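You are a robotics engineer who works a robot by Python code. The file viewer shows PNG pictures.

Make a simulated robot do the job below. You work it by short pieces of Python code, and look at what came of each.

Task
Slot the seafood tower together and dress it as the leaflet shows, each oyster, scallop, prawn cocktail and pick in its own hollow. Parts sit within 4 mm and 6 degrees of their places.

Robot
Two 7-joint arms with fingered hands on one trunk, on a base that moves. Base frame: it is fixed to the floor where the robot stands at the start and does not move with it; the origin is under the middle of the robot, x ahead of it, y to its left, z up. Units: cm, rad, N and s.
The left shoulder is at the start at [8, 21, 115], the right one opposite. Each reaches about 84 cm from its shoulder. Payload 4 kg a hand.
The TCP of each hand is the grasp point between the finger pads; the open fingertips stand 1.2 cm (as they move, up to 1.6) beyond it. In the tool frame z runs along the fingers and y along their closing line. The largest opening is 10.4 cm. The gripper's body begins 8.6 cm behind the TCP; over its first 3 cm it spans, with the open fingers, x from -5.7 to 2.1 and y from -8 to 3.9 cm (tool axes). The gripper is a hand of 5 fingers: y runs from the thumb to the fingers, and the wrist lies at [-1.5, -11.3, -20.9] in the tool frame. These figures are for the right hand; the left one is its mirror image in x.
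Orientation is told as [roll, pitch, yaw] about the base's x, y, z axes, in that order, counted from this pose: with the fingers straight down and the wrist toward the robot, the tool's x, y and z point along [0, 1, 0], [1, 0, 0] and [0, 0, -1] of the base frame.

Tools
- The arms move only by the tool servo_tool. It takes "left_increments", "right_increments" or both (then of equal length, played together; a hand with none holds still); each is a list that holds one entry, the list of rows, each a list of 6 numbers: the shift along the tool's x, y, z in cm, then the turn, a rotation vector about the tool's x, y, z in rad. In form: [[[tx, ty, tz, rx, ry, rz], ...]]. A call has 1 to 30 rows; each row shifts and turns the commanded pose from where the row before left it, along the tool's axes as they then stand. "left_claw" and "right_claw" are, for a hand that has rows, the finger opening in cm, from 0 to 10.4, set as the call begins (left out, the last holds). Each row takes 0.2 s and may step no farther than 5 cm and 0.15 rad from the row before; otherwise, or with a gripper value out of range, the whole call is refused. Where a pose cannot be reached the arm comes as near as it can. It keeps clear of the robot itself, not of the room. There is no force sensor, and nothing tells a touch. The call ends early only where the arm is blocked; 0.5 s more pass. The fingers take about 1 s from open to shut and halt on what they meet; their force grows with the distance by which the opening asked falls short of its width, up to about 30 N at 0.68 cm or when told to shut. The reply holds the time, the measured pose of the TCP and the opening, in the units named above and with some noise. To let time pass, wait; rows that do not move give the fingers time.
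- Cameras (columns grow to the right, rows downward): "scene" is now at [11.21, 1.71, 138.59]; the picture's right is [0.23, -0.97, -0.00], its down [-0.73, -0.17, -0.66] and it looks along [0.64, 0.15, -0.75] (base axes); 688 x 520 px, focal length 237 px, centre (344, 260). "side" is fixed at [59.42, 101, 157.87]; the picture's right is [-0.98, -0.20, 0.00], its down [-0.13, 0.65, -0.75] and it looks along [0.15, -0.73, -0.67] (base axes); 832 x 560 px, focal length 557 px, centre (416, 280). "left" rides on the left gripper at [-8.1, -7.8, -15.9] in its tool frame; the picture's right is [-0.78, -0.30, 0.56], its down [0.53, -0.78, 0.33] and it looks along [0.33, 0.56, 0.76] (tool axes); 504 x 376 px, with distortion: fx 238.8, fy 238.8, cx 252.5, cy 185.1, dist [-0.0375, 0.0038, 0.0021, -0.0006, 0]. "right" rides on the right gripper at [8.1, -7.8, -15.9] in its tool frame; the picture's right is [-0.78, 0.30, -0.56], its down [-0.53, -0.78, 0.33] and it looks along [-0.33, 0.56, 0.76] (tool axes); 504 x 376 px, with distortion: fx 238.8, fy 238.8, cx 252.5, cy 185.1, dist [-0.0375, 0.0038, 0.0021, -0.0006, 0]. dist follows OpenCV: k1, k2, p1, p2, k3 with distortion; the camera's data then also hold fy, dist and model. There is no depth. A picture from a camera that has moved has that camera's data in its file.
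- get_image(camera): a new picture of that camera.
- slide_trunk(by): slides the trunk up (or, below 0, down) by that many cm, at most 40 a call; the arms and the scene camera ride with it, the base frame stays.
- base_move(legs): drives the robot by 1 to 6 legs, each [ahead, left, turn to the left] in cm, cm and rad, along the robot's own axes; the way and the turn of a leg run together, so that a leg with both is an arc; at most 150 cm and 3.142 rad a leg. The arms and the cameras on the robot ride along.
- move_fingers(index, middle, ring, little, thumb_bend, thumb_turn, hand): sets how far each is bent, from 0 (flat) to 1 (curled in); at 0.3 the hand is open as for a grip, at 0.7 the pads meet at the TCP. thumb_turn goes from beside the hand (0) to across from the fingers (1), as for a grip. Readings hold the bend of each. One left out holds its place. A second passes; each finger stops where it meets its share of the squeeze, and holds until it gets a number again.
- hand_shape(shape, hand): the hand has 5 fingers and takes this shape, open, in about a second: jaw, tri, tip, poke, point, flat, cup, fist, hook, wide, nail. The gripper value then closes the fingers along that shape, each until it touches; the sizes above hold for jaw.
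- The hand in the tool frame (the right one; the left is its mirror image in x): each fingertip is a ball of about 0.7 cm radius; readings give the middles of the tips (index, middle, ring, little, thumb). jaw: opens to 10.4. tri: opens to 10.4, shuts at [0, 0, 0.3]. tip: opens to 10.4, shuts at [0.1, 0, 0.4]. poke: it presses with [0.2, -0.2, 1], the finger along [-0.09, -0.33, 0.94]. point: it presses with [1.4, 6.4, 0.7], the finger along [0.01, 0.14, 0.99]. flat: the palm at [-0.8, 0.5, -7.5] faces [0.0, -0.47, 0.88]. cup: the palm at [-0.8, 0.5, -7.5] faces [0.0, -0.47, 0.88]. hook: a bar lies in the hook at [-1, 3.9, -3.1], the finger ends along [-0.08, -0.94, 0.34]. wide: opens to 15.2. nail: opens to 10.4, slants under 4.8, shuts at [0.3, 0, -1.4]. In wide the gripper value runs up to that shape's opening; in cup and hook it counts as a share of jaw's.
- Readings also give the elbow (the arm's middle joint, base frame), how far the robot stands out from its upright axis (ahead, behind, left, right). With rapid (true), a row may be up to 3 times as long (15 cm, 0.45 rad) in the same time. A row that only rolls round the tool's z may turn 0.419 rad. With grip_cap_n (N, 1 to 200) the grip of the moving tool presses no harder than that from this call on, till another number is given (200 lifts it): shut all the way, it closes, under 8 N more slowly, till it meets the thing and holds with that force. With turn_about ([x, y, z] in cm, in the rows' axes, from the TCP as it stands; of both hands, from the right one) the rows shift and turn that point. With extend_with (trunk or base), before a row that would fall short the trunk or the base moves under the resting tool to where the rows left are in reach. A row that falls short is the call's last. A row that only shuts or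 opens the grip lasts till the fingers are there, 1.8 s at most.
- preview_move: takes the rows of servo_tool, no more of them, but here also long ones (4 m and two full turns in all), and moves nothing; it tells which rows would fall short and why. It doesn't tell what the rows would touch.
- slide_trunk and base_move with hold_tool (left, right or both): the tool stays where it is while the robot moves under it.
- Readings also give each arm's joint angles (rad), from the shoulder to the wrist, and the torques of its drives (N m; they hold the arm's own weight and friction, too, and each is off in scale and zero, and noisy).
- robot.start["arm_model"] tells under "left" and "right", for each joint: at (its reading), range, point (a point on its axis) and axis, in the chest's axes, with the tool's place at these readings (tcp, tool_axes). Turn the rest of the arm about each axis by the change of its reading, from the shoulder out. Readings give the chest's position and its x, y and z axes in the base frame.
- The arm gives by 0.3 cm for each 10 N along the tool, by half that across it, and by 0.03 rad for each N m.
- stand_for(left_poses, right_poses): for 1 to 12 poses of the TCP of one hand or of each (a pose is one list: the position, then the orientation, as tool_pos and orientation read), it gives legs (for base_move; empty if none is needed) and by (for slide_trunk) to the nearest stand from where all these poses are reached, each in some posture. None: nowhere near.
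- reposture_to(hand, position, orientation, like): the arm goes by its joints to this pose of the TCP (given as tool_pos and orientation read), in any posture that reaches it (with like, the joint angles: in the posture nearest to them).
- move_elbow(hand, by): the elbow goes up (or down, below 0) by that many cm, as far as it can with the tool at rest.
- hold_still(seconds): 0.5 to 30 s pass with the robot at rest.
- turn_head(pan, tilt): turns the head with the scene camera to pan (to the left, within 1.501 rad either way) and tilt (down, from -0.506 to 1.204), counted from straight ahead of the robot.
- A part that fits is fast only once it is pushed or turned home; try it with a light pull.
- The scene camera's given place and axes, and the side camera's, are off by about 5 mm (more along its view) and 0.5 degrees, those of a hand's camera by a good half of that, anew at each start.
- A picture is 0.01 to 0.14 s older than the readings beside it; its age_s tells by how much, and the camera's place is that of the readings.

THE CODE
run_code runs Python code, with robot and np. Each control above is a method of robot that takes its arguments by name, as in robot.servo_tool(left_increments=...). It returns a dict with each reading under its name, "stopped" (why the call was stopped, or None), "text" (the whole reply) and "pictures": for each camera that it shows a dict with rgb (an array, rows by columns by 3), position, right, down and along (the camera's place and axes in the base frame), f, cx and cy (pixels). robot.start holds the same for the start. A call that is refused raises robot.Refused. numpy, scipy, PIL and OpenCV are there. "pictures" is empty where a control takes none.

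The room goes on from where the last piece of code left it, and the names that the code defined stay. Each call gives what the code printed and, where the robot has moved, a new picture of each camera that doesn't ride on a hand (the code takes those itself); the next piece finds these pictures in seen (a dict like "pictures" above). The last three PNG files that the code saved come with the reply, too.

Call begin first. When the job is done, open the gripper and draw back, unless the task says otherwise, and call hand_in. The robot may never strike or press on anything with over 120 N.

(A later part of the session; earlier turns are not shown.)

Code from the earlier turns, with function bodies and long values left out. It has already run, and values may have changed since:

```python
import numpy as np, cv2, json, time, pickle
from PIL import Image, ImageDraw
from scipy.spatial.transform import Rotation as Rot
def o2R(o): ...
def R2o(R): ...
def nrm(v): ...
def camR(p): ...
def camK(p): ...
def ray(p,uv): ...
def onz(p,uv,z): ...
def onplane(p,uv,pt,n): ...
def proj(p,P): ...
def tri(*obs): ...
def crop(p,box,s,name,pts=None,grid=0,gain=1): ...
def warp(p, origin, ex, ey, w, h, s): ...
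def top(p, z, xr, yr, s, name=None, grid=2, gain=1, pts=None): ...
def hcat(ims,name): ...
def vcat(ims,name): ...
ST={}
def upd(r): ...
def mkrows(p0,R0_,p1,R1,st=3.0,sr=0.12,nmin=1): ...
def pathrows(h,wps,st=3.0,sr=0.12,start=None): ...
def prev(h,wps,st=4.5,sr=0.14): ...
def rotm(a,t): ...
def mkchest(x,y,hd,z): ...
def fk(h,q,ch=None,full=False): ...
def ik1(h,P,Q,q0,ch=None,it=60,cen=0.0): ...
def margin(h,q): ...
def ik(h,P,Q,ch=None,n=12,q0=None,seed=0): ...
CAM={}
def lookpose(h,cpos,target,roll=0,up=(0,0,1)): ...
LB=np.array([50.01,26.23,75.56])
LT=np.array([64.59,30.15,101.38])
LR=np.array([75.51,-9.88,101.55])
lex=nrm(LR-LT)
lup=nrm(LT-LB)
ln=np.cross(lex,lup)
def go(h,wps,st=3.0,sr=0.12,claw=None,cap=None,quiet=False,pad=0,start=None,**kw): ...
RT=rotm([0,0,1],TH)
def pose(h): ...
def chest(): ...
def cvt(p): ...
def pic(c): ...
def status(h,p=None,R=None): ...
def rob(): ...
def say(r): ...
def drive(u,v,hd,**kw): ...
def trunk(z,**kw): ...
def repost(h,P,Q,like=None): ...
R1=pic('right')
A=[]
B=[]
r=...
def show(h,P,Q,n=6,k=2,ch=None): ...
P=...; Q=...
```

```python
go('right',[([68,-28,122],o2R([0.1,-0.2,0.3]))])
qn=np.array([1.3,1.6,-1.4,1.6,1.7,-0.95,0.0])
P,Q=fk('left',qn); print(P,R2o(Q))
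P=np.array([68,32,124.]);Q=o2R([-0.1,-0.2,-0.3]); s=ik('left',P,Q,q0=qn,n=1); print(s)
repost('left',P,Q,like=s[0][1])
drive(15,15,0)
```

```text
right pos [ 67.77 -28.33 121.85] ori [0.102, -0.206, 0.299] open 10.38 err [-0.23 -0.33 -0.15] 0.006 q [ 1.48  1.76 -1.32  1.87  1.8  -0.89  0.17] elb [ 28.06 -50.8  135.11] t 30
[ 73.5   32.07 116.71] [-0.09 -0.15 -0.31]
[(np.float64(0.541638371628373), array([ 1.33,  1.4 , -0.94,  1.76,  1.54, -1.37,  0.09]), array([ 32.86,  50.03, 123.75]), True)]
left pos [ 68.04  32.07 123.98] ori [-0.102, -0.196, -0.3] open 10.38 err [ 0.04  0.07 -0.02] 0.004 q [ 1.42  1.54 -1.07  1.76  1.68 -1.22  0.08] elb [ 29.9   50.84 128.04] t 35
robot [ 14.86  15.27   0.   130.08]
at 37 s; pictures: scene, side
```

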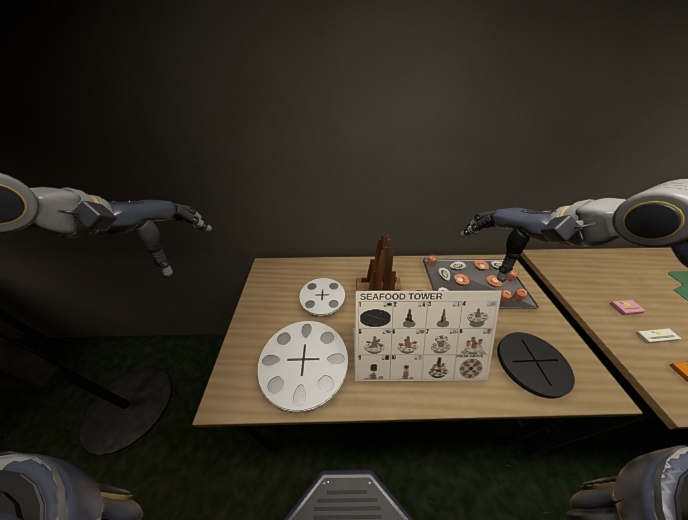

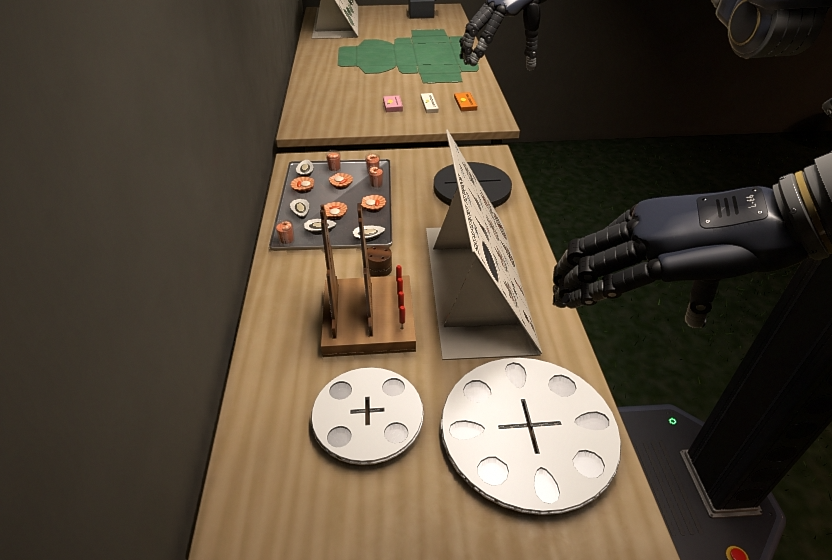

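```python
S3=pic('scene'); print('lamp',onz(S3,(128,405),0))
trunk(122)
def look(h,cp,tg,roll,**kw):
    P,Q=lookpose(h,np.array(cp,float),np.array(tg,float),roll); go(h,[(P,Q)],**kw); return pic(h)
Pa=look('left',[50,36,122],[68,39,76],0.0)
Pb=look('left',[66,36,120],[84,34,76],0.3)
crop(Pa,None,2.4,'a.png',grid=40);crop(Pb,None,2.4,'b.png',grid=40)
```

```text
lamp [ 68.82 139.63   0.  ]
robot [ 15.02  15.02   0.   121.87]
left pos [ 53.54  36.36 102.92] ori [-0.549, 0.228, 0.479] open 10.38 err [-0.22 -0.03  0.03] 0.005 q [ 1.54  1.36 -1.46  2.32  1.19 -1.22  1.5 ] elb [ 21.48  65.32 114.97] t 41
left pos [ 70.31  36.25 100.81] ori [-0.443, 0.204, -0.066] open 10.38 err [ 0.15 -0.12 -0.17] 0.012 q [ 0.98  1.39 -1.39  1.46  1.53 -1.15  0.55] elb [ 37.6   61.56 116.24] t 43
at 43 s; pictures: scene, side, a.png, b.png
```

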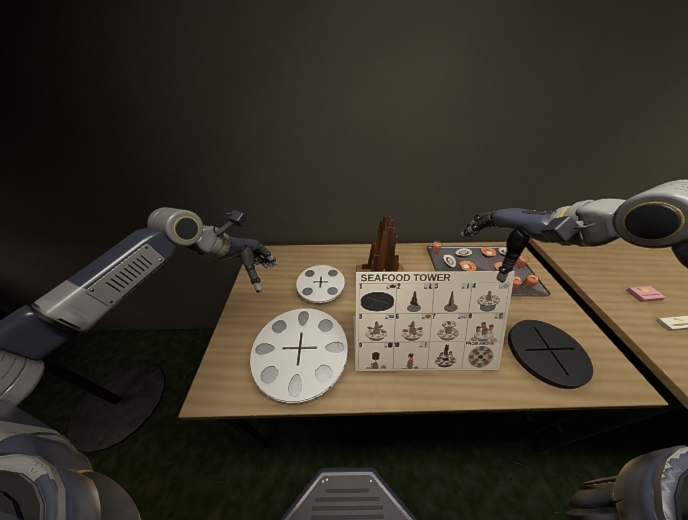

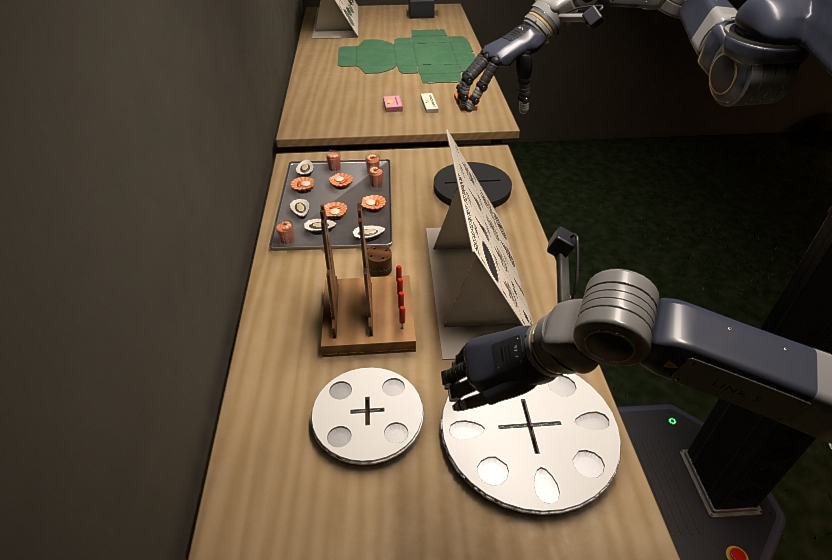

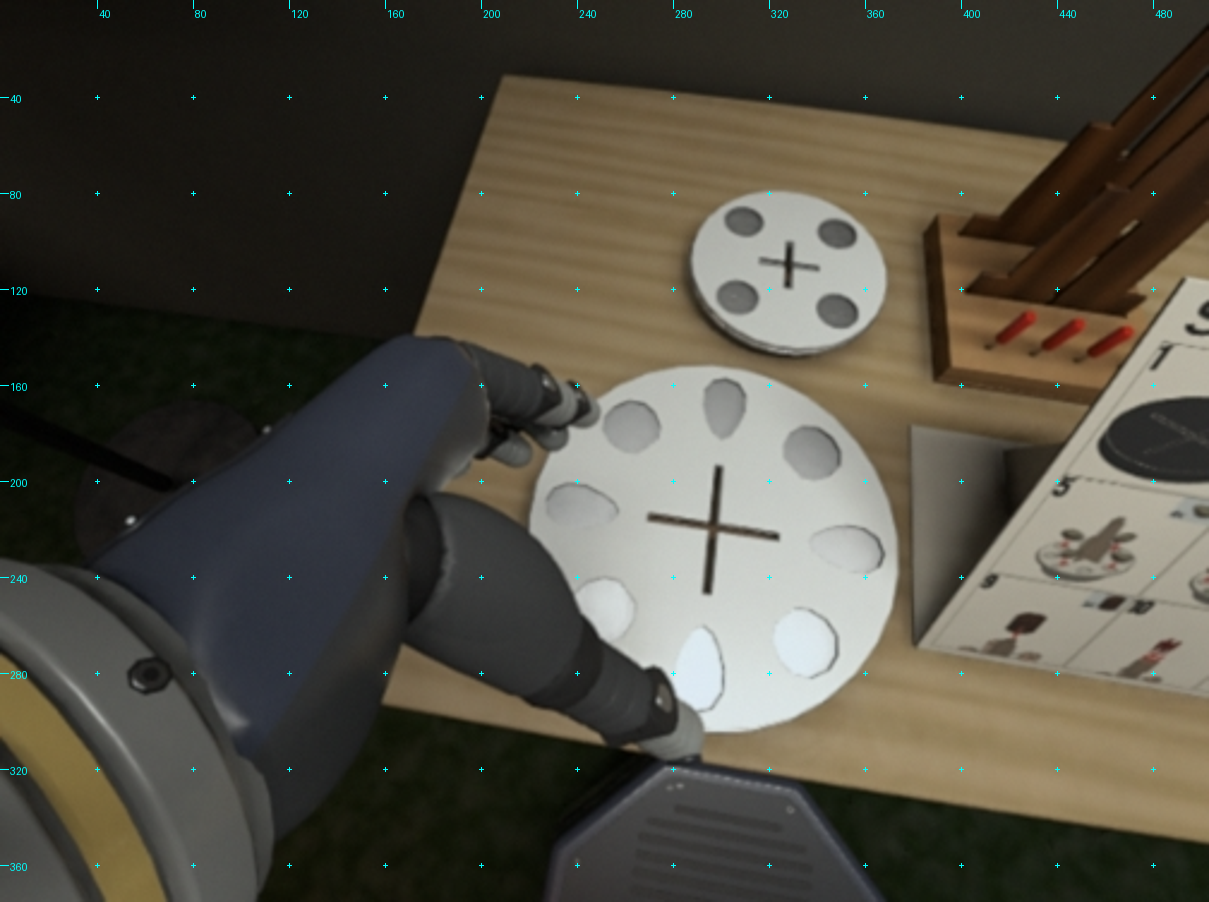

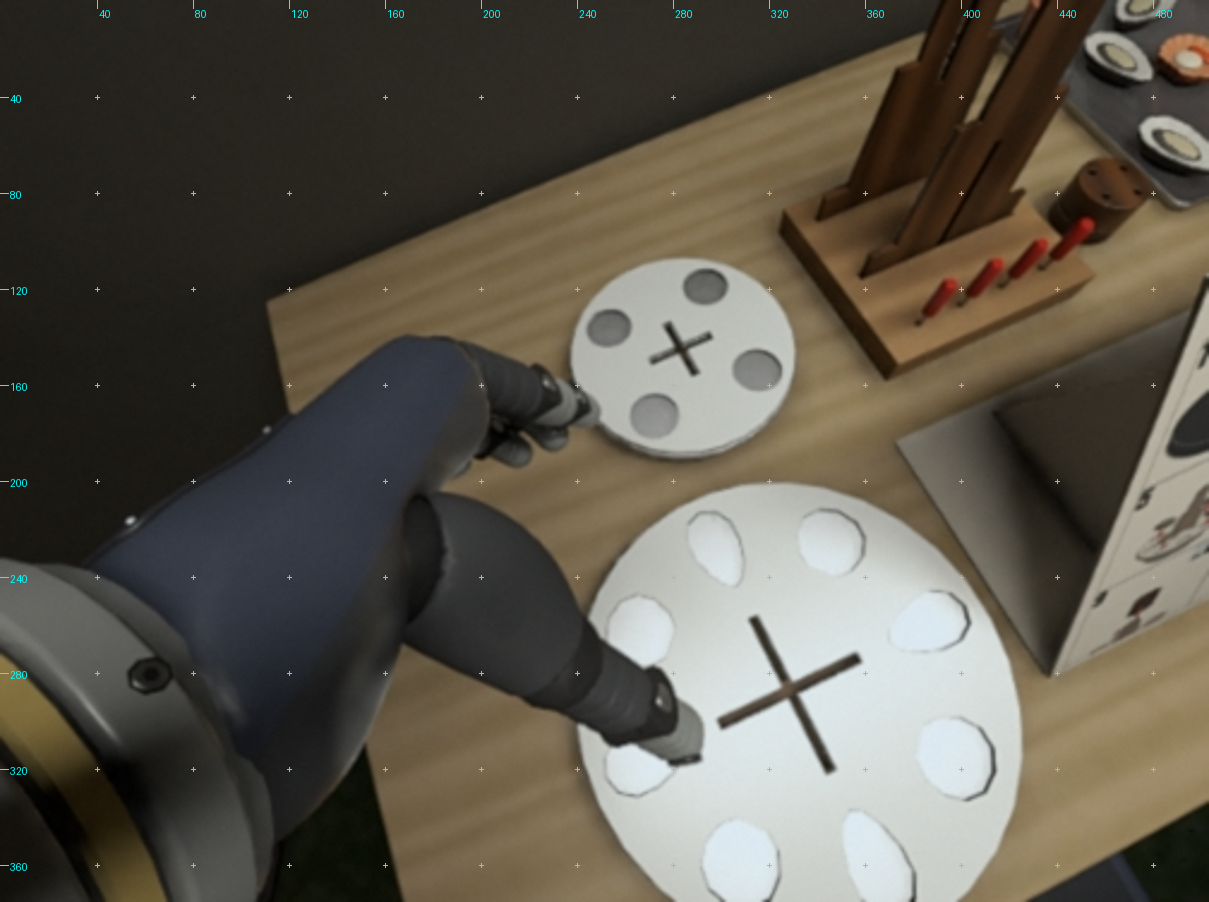

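```python
Pc=look('left',[48,44,112],[70,40,76],0.5)
drive(-20,15,0)
trunk(112)
for roll in (1.2,0.9,0.6,0.3):
    P,Q=lookpose('left',np.array([19,36,79.]),np.array([60,42,76.]),roll); show('left',P,Q)
status('left');status('right')
```

```text
left pos [55.34 44.07 94.25] ori [-0.337, 0.034, -0.288] open 10.38 err [-0.18 -0.09  0.22] 0.006 q [ 1.65  1.16 -1.59  1.88  1.52 -1.08 -0.02] elb [ 18.52  63.24 109.82] t 44
robot [-20.12  15.02   0.   121.83]
robot [-20.12  15.07   0.   112.22]
[37.32 41.93 76.12] [ 0.63 -0.54 -0.66] m0.46 q[ 1.41  0.77 -1.92  1.57 -0.78 -0.25  1.04] e[-10.97  57.66  91.19] | m0.37 q[ 1.5   0.59 -1.79  1.57 -0.12 -0.16  0.18] e[-13.15  53.41  87.56]
[37.35 41.34 75.24] [ 0.35 -0.74 -0.47] m0.77 q[ 1.1   0.06 -0.8   1.47 -1.74  0.5   1.47] e[-13.54  37.15  82.18] | m0.33 q[ 1.53  0.57 -1.82  1.47  0.6   0.06 -0.29] e[-13.8   52.8   87.17]*
[37.42 40.52 74.57] [-0.04 -0.87 -0.16] m1.20 q[-0.13  0.05  0.52  1.36 -1.44  0.59  1.38] e[-12.83  35.22  82.17] | m0.73 q[ 1.14  0.06 -0.82  1.36 -1.34  0.53  1.36] e[-13.57  37.21  82.19]
[37.53 39.55 74.17] [-0.52 -0.91  0.23] m1.20 q[ 0.29  0.05  0.06  1.25 -1.07  0.61  1.31] e[-12.93  35.91  82.15] | m0.84 q[ 1.03  0.06 -0.73  1.25 -0.98  0.58  1.27] e[-13.37  37.21  82.18]
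left pos [20.34 44.2  84.31] ori [-0.337, 0.035, -0.285] open 10.38 q [ 1.65  1.16 -1.59  1.88  1.52 -1.08 -0.02] elb [-16.22  63.45 100.32] t 49
right pos [ 28.55 -13.13 104.  ] ori [0.103, -0.205, 0.304] open 10.38 q [ 1.48  1.76 -1.33  1.87  1.8  -0.88  0.17] elb [-11.32 -35.63 117.52] t 49
at 49 s; pictures: scene, side
```

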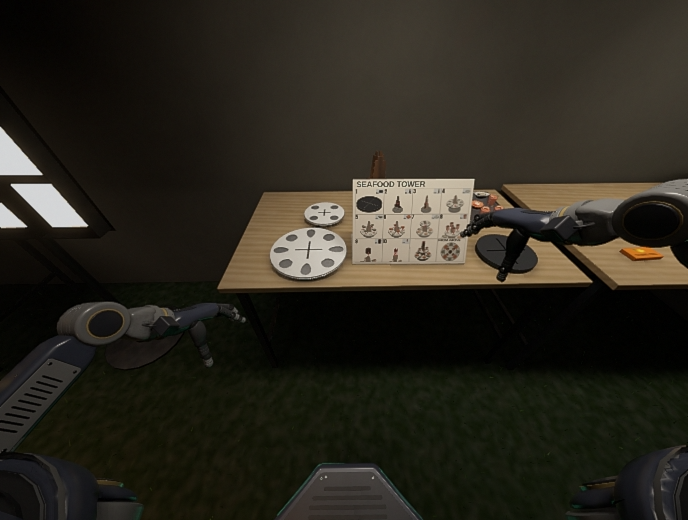

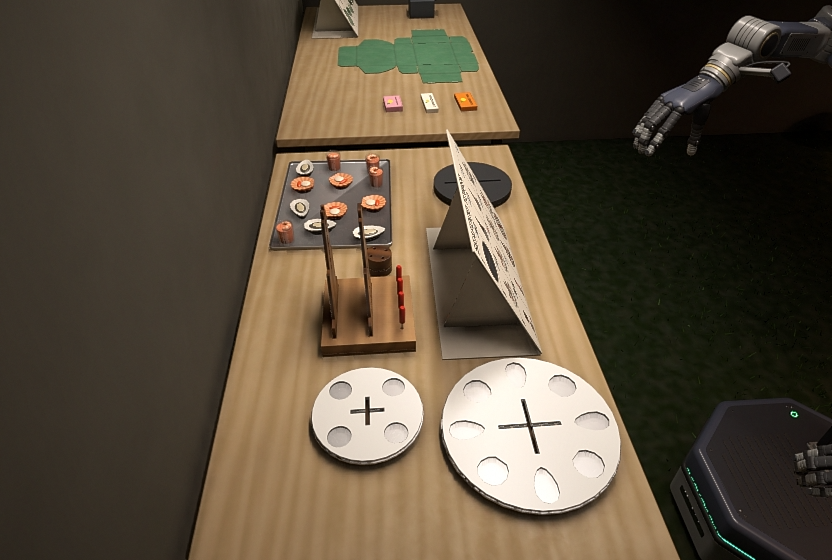

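```python
Pd=look('left',[17,36,78.5],[60,42,76],0.9)
crop(Pd,None,2.4,'a.png',grid=40,gain=1.3)
a=warp(Pd,[61.4,48,86],[0,-1,0],[0,0,-1],40,16,32);Image.fromarray(a).save('b.png')
```

```text
left pos [35.3  41.29 74.92] ori [0.36, -0.751, -0.483] open 10.38 err [-0.13  0.06 -0.1 ] 0.002 q [ 1.65  0.61 -1.96  1.52  0.74  0.13 -0.42] elb [-15.65  53.59  87.98] t 51
at 51 s; pictures: scene, side, a.png, b.png
```

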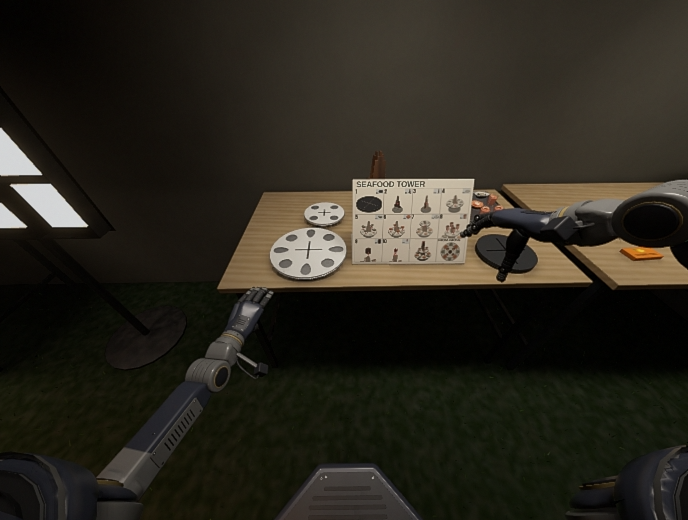

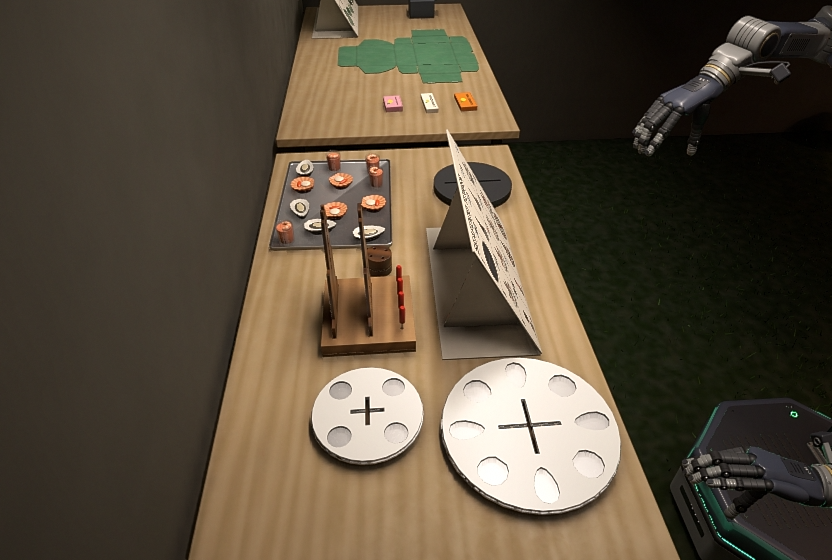

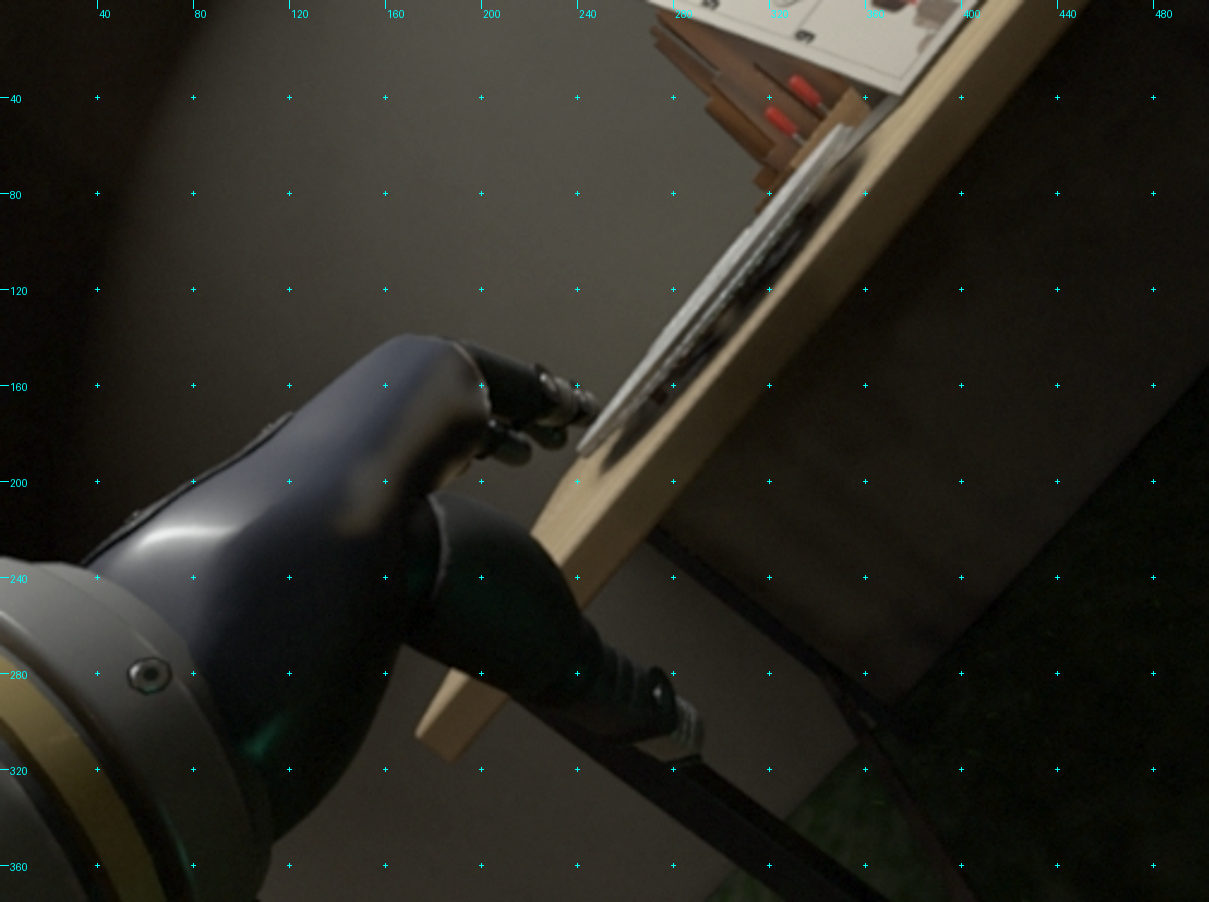

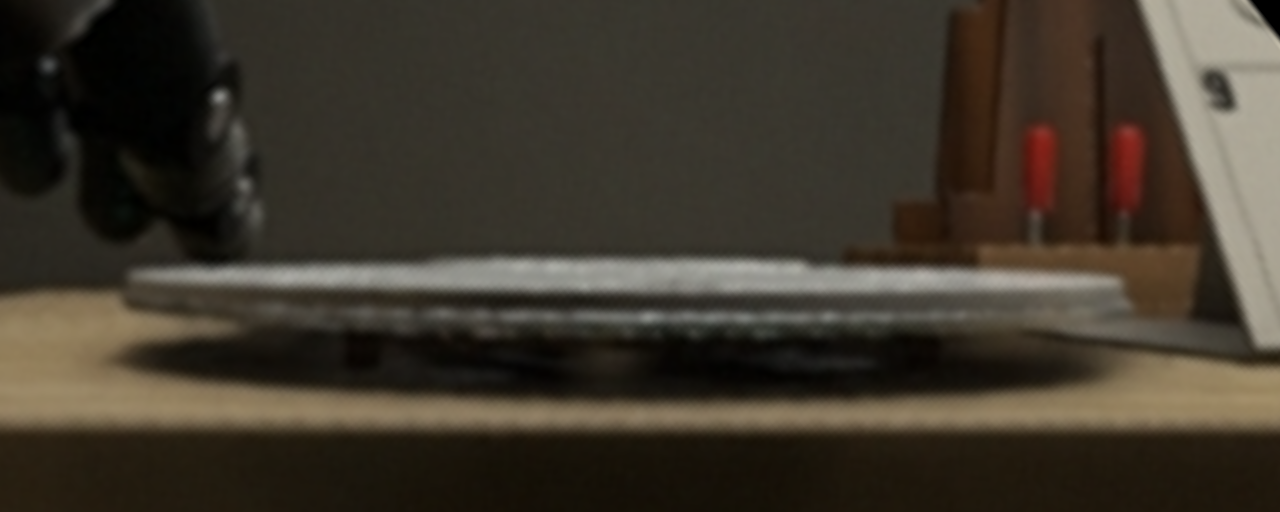

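```python
go('left',[(None,None)],claw=0.5,pad=4)
cp=np.array([26.5,25,77.0]); 
P,Q=lookpose('left',cp,cp+[np.cos(.7),np.sin(.7),0],0.6); show('left',P,Q)
for f in ST['left_fingertips']: print(P+Q@np.array(f))
prev('left',[(P,Q)])
```

```text
left pos [35.3  41.12 74.94] ori [0.356, -0.75, -0.482] open 0.28 err [-0.01 -0.17  0.02] 0.004 q [ 1.65  0.61 -1.96  1.52  0.74  0.12 -0.42] elb [-15.71  53.67  88.42] t 54
[39.98 38.72 73.94] [-0.01 -0.94  0.36] m1.21 q[ 0.34  0.1  -0.55  1.25  1.23  0.6  -1.11] e[-11.7   37.51  82.21] | m1.01 q[ 0.85  0.19 -1.21  1.25  1.42  0.71 -1.15] e[-10.68  41.07  82.63]
[41.   38.44 74.53]
[40.38 40.07 74.47]
[39.62 41.47 74.75]
[38.23 42.61 75.54]
[39.7  38.56 72.96]
5 rows: every row is in reach
left fingertips at the last pose, as now bent (base frame): [[29.4, 48.1, 74.6], [28.4, 49.5, 74.5], [27.2, 50.6, 74.8], [25.6, 51.4, 75.7], [28.1, 47.9, 73.0]]
at 54 s; pictures: scene, side
```

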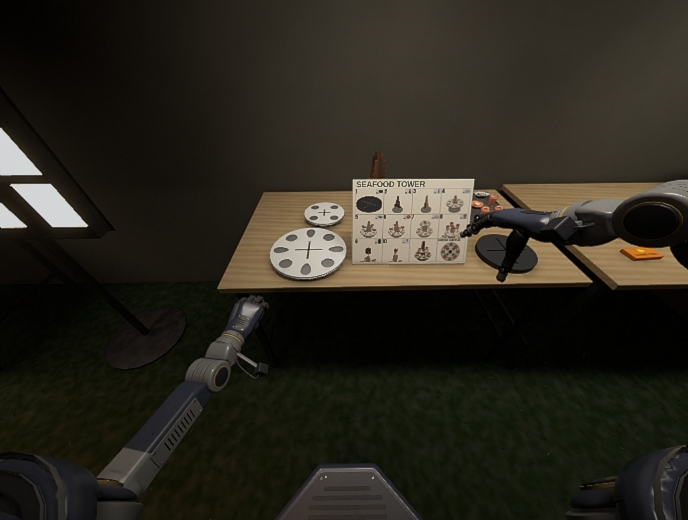

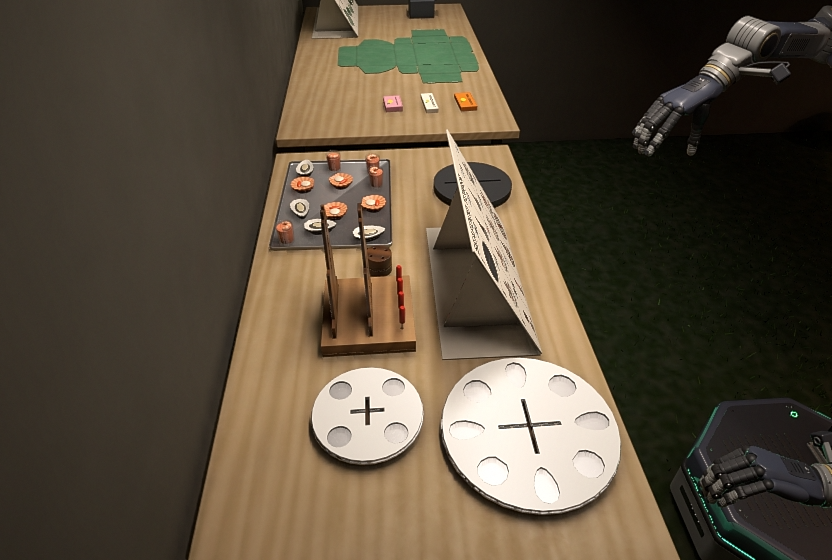

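```python
go('left',[(P-[4,0,0],Q),(P,Q)],st=2)
Pe=pic('left')
crop(Pe,None,2.4,'a.png',grid=40,gain=1.6)
def vert(p,u,vr,zr,s,name=None,gain=1.5,grid=1):
    a=warp(p,[u,vr[1],zr[1]],[0,-1,0],[0,0,-1],vr[1]-vr[0],zr[1]-zr[0],s); a=(255*(a/255.)**(1/gain)).astype(np.uint8)
    im=Image.fromarray(a);d=ImageDraw.Draw(im)
    for z in np.arange(np.ceil(zr[0]),zr[1],grid): d.text((2,(zr[1]-z)*s-5),'%g'%z,fill=(0,255,255)); d.line([20,(zr[1]-z)*s,30,(zr[1]-z)*s],fill=(0,255,255))
    for v in np.arange(np.ceil(vr[0]),vr[1],grid):
        d.text(((vr[1]-v)*s-5,2),'%g'%v,fill=(0,255,255))
        for z in np.arange(np.ceil(zr[0]),zr[1],grid): d.point(((vr[1]-v)*s,(zr[1]-z)*s),fill=(0,255,255))
    if name: im.save(name)
    return im
vert(Pe,46.5,(14,42),(71,81),46,'b.png',gain=2)
```

```text
left pos [39.97 38.77 74.03] ori [-0.003, -0.942, 0.364] open 0.41 err [-0.01  0.05  0.09] 0.002 q [ 1.85 -0.32 -1.6   1.27  0.27  0.36 -0.58] elb [-11.4   26.23  83.68] t 57
at 57 s; pictures: scene, side, a.png, b.png
```

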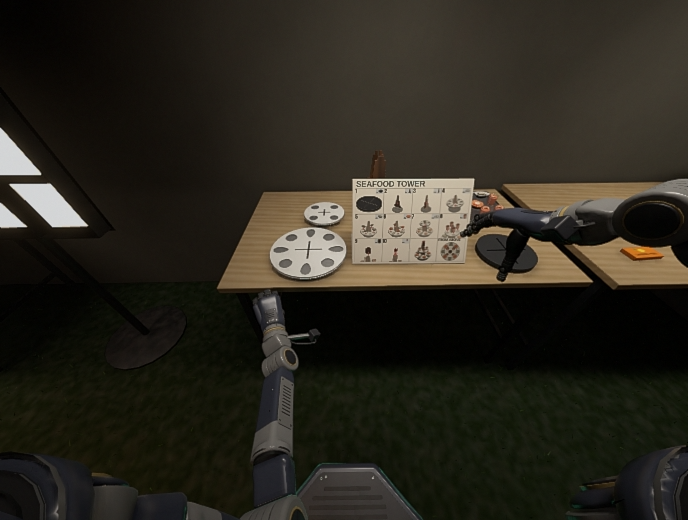

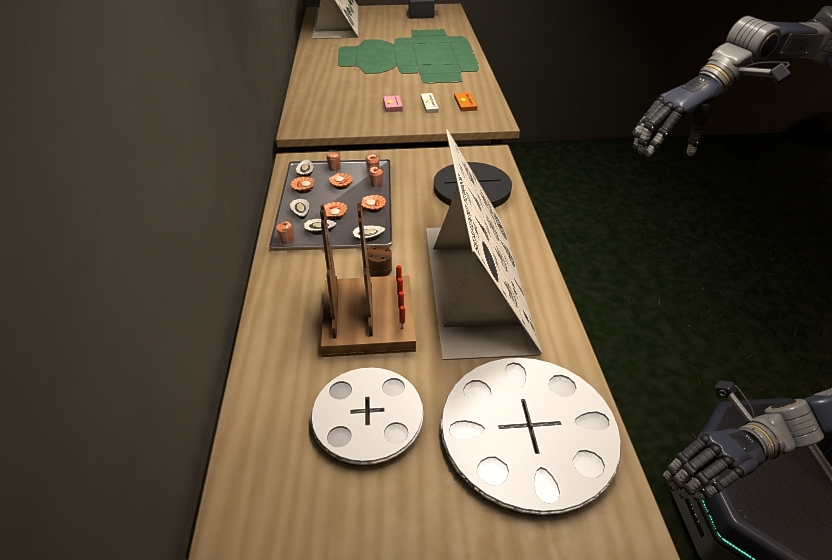

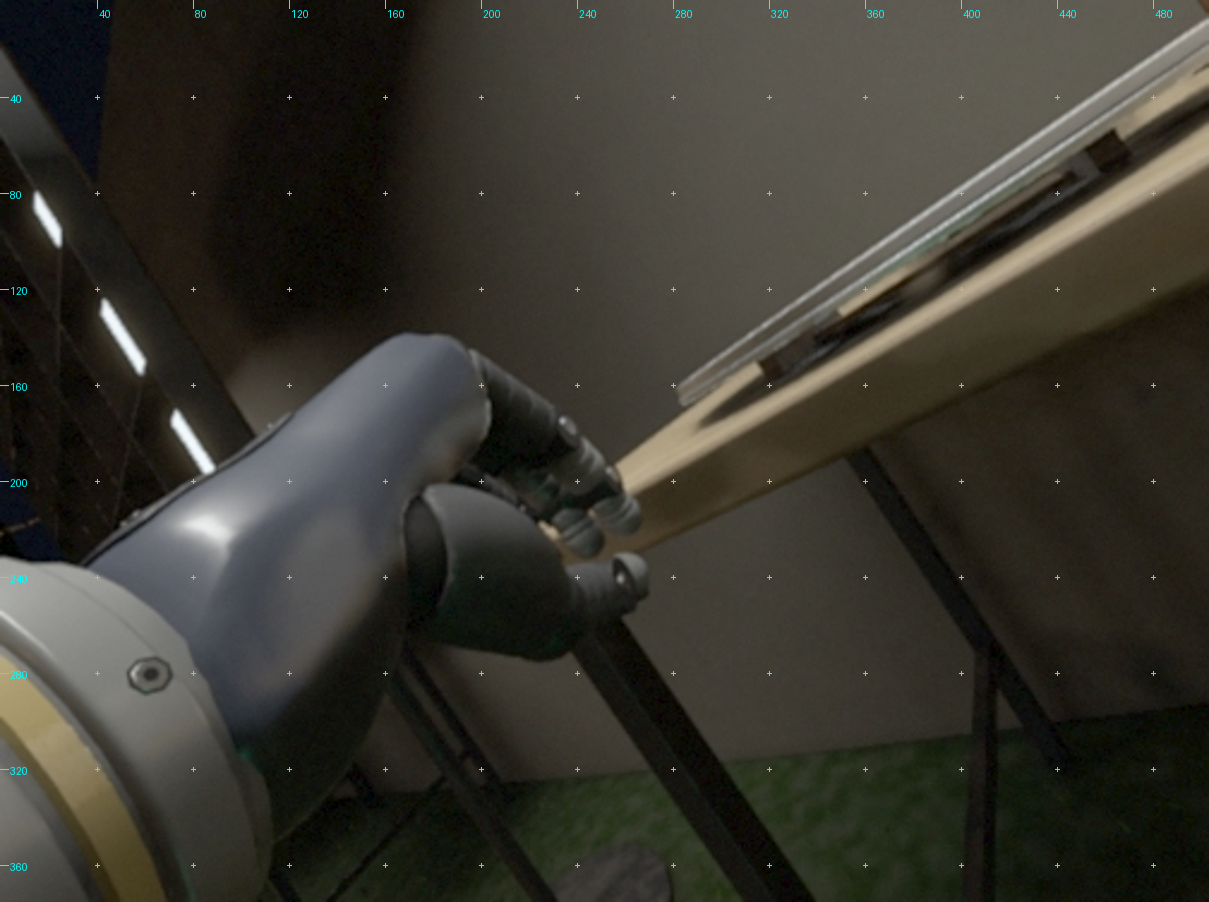

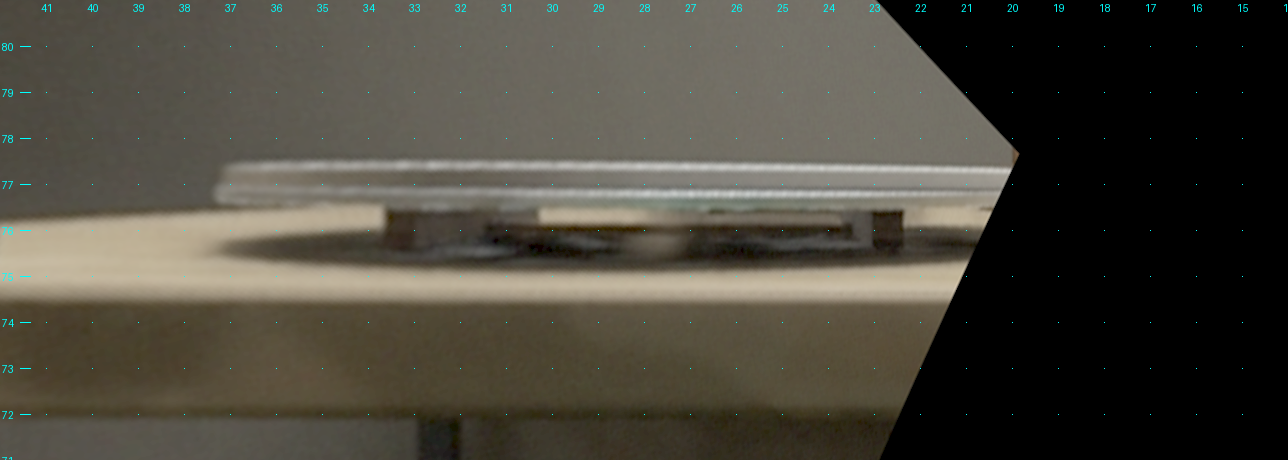

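```python
go('left',[([30,42,78],None),([26,42,100],o2R([-0.1,-0.3,-0.3]))])
trunk(120)
drive(-5,-8,0)
LBt,LTt,LRt=RT.T@LB,RT.T@LT,RT.T@LR; lext,lupt,lnt=RT.T@lex,RT.T@lup,RT.T@ln
lc=LBt+lext*20.7+lupt*15; print(LBt,LTt,LRt,lc)
def calposes(h):
    s=1 if h=='right' else -1; out=[]
    for az,el,d,roll,off in [(0,30,38,-0.6,8),(25,35,36,-0.9,8),(-15,45,40,-0.2,10),(30,55,40,0.1,8),(10,15,36,0.3,8),(35,15,42,-0.4,6),(0,55,36,-1.0,8),(0,25,44,0.8,0)]:
        a,e=np.radians(az),np.radians(el); cp=lc+d*np.array([-np.cos(a)*np.cos(e),-s*np.sin(a)*np.cos(e),np.sin(e)])
        out.append(lookpose(h,cp,lc+[0,-s*off,0]-lupt*4,roll*s))
    return out
for h in('right','left'):
    for P,Q in calposes(h):
        print(h,'clear %.1f'%((P+Q[:,2]*1.5-LBt)@lnt),end=' '); show(h,P,Q,n=1)
```

```text
left pos [ 25.97  41.97 100.13] ori [-0.099, -0.3, -0.299] open 0.41 err [-0.03 -0.03  0.13] 0.002 q [ 0.63  0.7  -0.09  2.06  0.84 -1.91 -0.18] elb [ 1.89 46.84 87.81] t 60
robot [-19.97  14.91   0.   119.67]
robot [ -4.75  -8.3    0.01 119.58]
[55.19 11.94 75.56] [ 70.29  11.83 101.38] [ 70.14 -29.66 101.55] [62.69 -8.81 88.59]
right clear 18.8 [ 42.79 -14.05  94.08] [ 0.21 -0.35 -0.05] m0.46 q[ 0.79  0.9  -1.7   2.1   0.01 -1.34  1.37] e[ 18.48 -47.31 101.25]*
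right clear 14.3 [ 48.4  -21.7   94.26] [ 0.03 -0.13  0.62] m0.83 q[ 0.96  1.25 -1.53  1.73  1.17 -0.89  0.17] e[ 17.94 -53.51 110.16]*
right clear 21.0 [ 43.99  -7.97 100.66] [ 0.53 -0.17 -0.74] m0.16 q[ 0.19  1.47 -1.65  1.9   0.54 -1.85  2.48] e[ 32.1  -36.52 116.83]*
right clear 19.1 [ 48.07 -18.67 102.68] [ 0.62  0.16 -0.19] m0.76 q[ 0.92  1.41 -1.4   1.81  1.22 -1.07  1.35] e[ 19.55 -53.73 114.34]*
right clear 13.6 [ 45.08 -14.59  87.78] [ 1.09 -0.42 -0.66] m0.28 q[ 1.36  0.55 -2.28  1.75 -1.21 -0.79  2.7 ] e[  5.32 -45.85  94.71]*
right clear 15.0 [ 44.48 -25.1   89.22] [ 0.37 -0.6   0.54] m0.40 q[ 1.47  0.44 -1.34  1.62  1.58 -1.01 -0.89] e[  2.53 -41.72  92.29]*
right clear 17.7 [ 48.49 -14.69 100.67] [0.09 0.12 0.12] m0.61 q[ 0.55  1.55 -1.44  1.62  1.17 -1.33  1.02] e[ 27.79 -46.24 118.75]*
right clear 23.5 [38.2  -6.11 95.56] [ 1.33 -0.   -0.87] m0.25 q[ 0.96  0.34 -2.18  1.96 -1.04 -1.32  2.75] e[  8.21 -39.08  91.68]*
left clear 18.8 [42.78 -3.57 94.08] [-0.21 -0.35  0.05] m0.49 q[ 0.08  0.16 -0.61  2.07 -0.27 -1.26  0.6 ] e[ 5.95 14.28 89.72]*
left clear 14.4 [48.4   4.08 94.26] [-0.03 -0.13 -0.62] m0.61 q[ 0.6   0.68 -0.79  1.72  0.75 -1.4  -0.17] e[16.52 24.23 95.36]*
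left clear 21.0 [ 43.99  -9.65 100.66] [-0.53 -0.17  0.74] m0.40 q[-1.05  0.55  0.3   1.85 -0.88 -1.6   1.2 ] e[ 9.35  0.55 92.96]*
left clear 19.2 [ 48.07   1.05 102.68] [-0.62  0.16  0.2 ] m0.56 q[ 0.7   1.01 -1.    1.8   0.91 -1.44  1.17] e[ 20.6   30.25 102.7 ]*
left clear 13.6 [45.08 -3.03 87.78] [-1.09 -0.42  0.66] m0.81 q[ 0.6  -0.34 -0.75  1.72  0.37  0.01  0.35] e[-7.4   7.47 91.83]*
left clear 15.2 [44.48  7.48 89.22] [-0.37 -0.6  -0.54] m0.70 q[ 0.61  0.17 -0.24  1.63  1.25 -1.31 -0.93] e[ 5.11 15.08 89.69]*
left clear 17.8 [ 48.48  -2.93 100.67] [-0.09  0.12 -0.11] m0.57 q[ 0.47  1.44 -1.33  1.59  1.06 -1.44  0.98] e[ 28.34  28.12 115.17]*
left clear 23.5 [ 38.2  -11.51  95.56] [-1.33 -0.    0.87] m0.13 q[ 0.91 -1.02 -1.02  1.92 -0.56  0.05  1.14] e[-14.47  -6.79 104.78]*
at 64 s; pictures: scene, side
```

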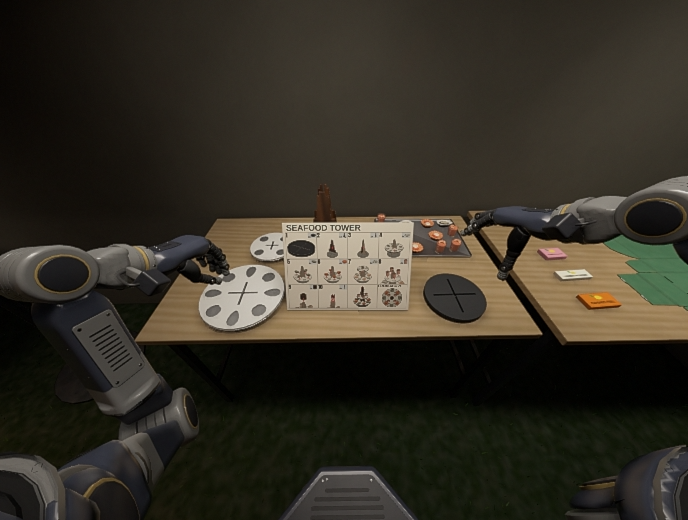

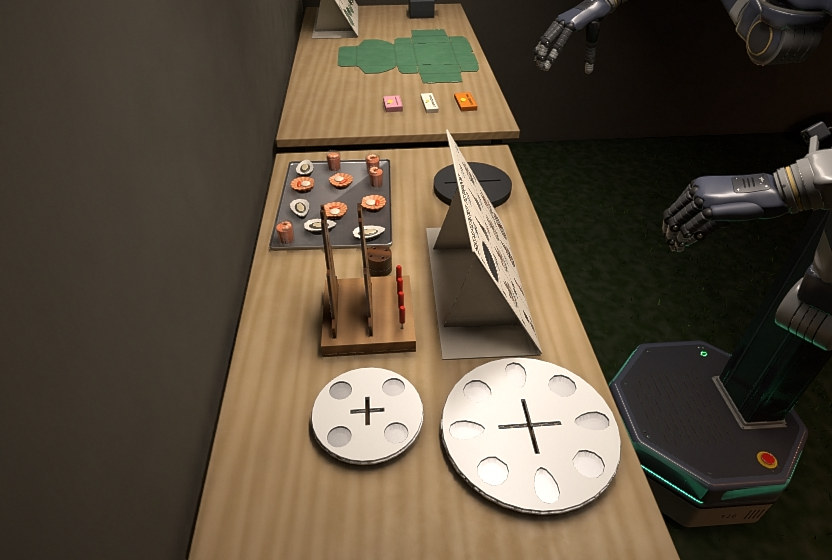

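```python
CAL={'right':[],'left':[]}
go('right',[(None,None)],claw=0.5,pad=4,quiet=True)
SC=[pic('scene')]
cp_=calposes('right')
for i in (1,5,0,4,2,3,6):
    P,Q=cp_[i]; r=go('right',[(P,Q)],st=4,sr=0.14); say(robot.hold_still(seconds=0.5)); CAL['right'].append(pic('right'))
go('right',[([42,-42,108],o2R([0.1,-0.2,0.3]))],st=4)
cp_=calposes('left')
for i in (1,5,0,4,2,3,6):
    P,Q=cp_[i]; r=go('left',[(P,Q)],st=4,sr=0.14); say(robot.hold_still(seconds=0.5)); CAL['left'].append(pic('left'))
go('left',[([42,26,108],o2R([-0.1,-0.2,-0.3]))],st=4)
for h in CAL:
    ims=[Image.fromarray(p['rgb']).resize((378,282)) for p in CAL[h]]
    vcat([hcat(ims[:4],None),hcat(ims[4:],None)],h+'.png')
    for p in CAL[h]:
        t,R=p['tool']; print(h,R.T@(p['position']-t),np.round(Rot.from_matrix(CAM[h][1].T@R.T@camR(p)).as_rotvec()*1000,1))
```

```text
right pos [ 48.36 -21.51  94.32] ori [0.036, -0.133, 0.617] open 0.62 err [-0.05  0.19  0.06] 0.005 q [ 0.94  1.52 -1.76  1.75  1.28 -0.62  0.33] elb [ 19.22 -54.25 118.79] t 69
right pos [ 44.61 -25.39  89.28] ori [0.372, -0.606, 0.542] open 0.62 err [ 0.14 -0.29  0.06] 0.006 q [ 1.5   0.81 -1.72  1.62  2.03 -0.66 -1.02] elb [  2.88 -51.21  99.12] t 71
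right pos [ 42.81 -13.94  94.14] ori [0.206, -0.347, -0.044] open 0.62 err [0.03 0.1  0.06] 0.003 q [ 0.76  0.38 -1.37  2.11 -0.17 -1.31  0.83] elb [  9.39 -37.6   91.49] t 73
right pos [ 45.02 -14.68  87.7 ] ori [1.087, -0.421, -0.653] open 0.62 err [-0.06 -0.09 -0.08] 0.006 q [ 1.76  0.38 -2.45  1.75 -1.34 -0.56  2.6 ] elb [ -0.44 -41.17  92.26] t 76
right pos [ 44.27  -7.92 100.85] ori [0.532, -0.168, -0.74] open 0.62 err [0.28 0.05 0.19] 0.005 q [ 1.62 -0.76 -2.14  1.91 -1.1  -1.29  0.96] elb [ 2.26 -8.75 97.04] t 78
right pos [ 45.96 -13.61 101.68] ori [0.558, 0.011, -0.46] open 0.62 err [-2.11  5.05 -1.  ] 0.306 q [ 1.86 -1.15 -1.81  2.01 -0.72 -1.34  0.08] elb [  8.68  -2.75 107.05] t 80
right pos [ 45.87 -13.64 101.69] ori [0.547, 0.008, -0.449] open 0.62 err [-2.61  1.05  1.02] 0.751 q [ 1.86 -1.14 -1.82  2.01 -0.72 -1.34  0.08] elb [  8.75  -2.38 106.92] t 81
right pos [ 45.73 -13.72 101.62] ori [0.54, 0.001, -0.445] open 0.62 err [ 3.73 28.28 -6.38] 0.844 q [ 1.86 -1.16 -1.81  2.02 -0.73 -1.34  0.05] elb [  8.9   -2.3  107.21] t 82
left pos [48.51  3.87 94.26] ori [-0.033, -0.132, -0.625] open 0.41 err [ 0.11 -0.21 -0.  ] 0.005 q [ 0.32  0.57 -0.4   1.74  0.6  -1.53 -0.32] elb [16.27 18.19 93.28] t 85
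left pos [44.42  7.66 89.5 ] ori [-0.378, -0.602, -0.529] open 0.41 err [-0.06  0.17  0.28] 0.009 q [ 0.56  0.15 -0.17  1.66  1.24 -1.32 -0.92] elb [ 4.83 14.55 89.69] t 87
left pos [42.67 -3.65 93.95] ori [-0.206, -0.35, 0.042] open 0.41 err [-0.11 -0.08 -0.13] 0.004 q [ 0.05  0.15 -0.59  2.08 -0.28 -1.25  0.59] elb [ 5.68 14.32 89.83] t 89
left pos [45.01 -2.98 87.79] ori [-1.093, -0.414, 0.66] open 0.41 err [-0.07  0.04  0.01] 0.004 q [ 0.62 -0.36 -0.76  1.73 -0.56  0.01  1.27] elb [-7.49  7.15 92.08] t 91
left pos [44.21 -8.06 97.62] ori [-0.656, -0.224, 0.71] open 0.41 err [ 0.22  1.59 -3.04] 0.146 q [ 0.03  0.45 -0.97  1.95 -0.54 -1.62  1.66] elb [14.96 15.07 92.45] t 94
left pos [ 48.03   0.86 102.91] ori [-0.618, 0.159, 0.197] open 0.41 err [-0.04 -0.18  0.23] 0.004 q [ 0.39  0.78 -0.54  1.81  0.64 -1.68  0.95] elb [20.37 21.4  97.13] t 96
left pos [ 48.49  -2.76 100.67] ori [-0.096, 0.126, -0.115] open 0.41 err [ 0.01  0.17 -0.  ] 0.005 q [ 0.22  1.03 -0.77  1.59  0.57 -1.8   0.66] elb [ 26.85  19.71 102.96] t 98
left pos [ 42.05  26.04 108.1 ] ori [-0.098, -0.202, -0.304] open 0.41 err [0.05 0.04 0.1 ] 0.005 q [ 1.    0.91 -0.4   1.82  1.08 -1.81 -0.18] elb [14.34 32.1  99.65] t 101
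right [  8.12  -7.77 -15.95] [-0.8  4.7  3.2]
right [  8.19  -7.82 -15.98] [ 0.4  0.5 -0.9]
right [  7.98  -7.82 -15.75] [-1.2  1.7 -1. ]
right [  8.09  -7.86 -15.92] [ 1.2  2.8 -0.8]
right [  8.04  -7.93 -15.92] [2.9 1.6 1.5]
right [  8.01  -7.68 -15.89] [2.7 0.1 0. ]
right [  8.05  -7.85 -15.84] [2.7 1.  1.4]
left [ -8.39  -7.82 -16.02] [-1.7 -2.4 -3.1]
left [ -8.21  -7.95 -15.71] [ 2.1 -2.5  0.2]
left [ -8.09  -7.78 -16.02] [ 1.  -1.4 -1.1]
left [ -7.98  -7.76 -15.81] [ 1.2 -1.6 -0.4]
left [ -8.08  -7.92 -15.86] [ 0.8 -3.2 -0.2]
left [ -8.23  -7.85 -15.92] [-1.5 -0.7  1.4]
left [ -8.15  -7.75 -15.96] [ 0.6 -0.6 -1.8]
at 101 s; pictures: scene, side, right.png, left.png
```

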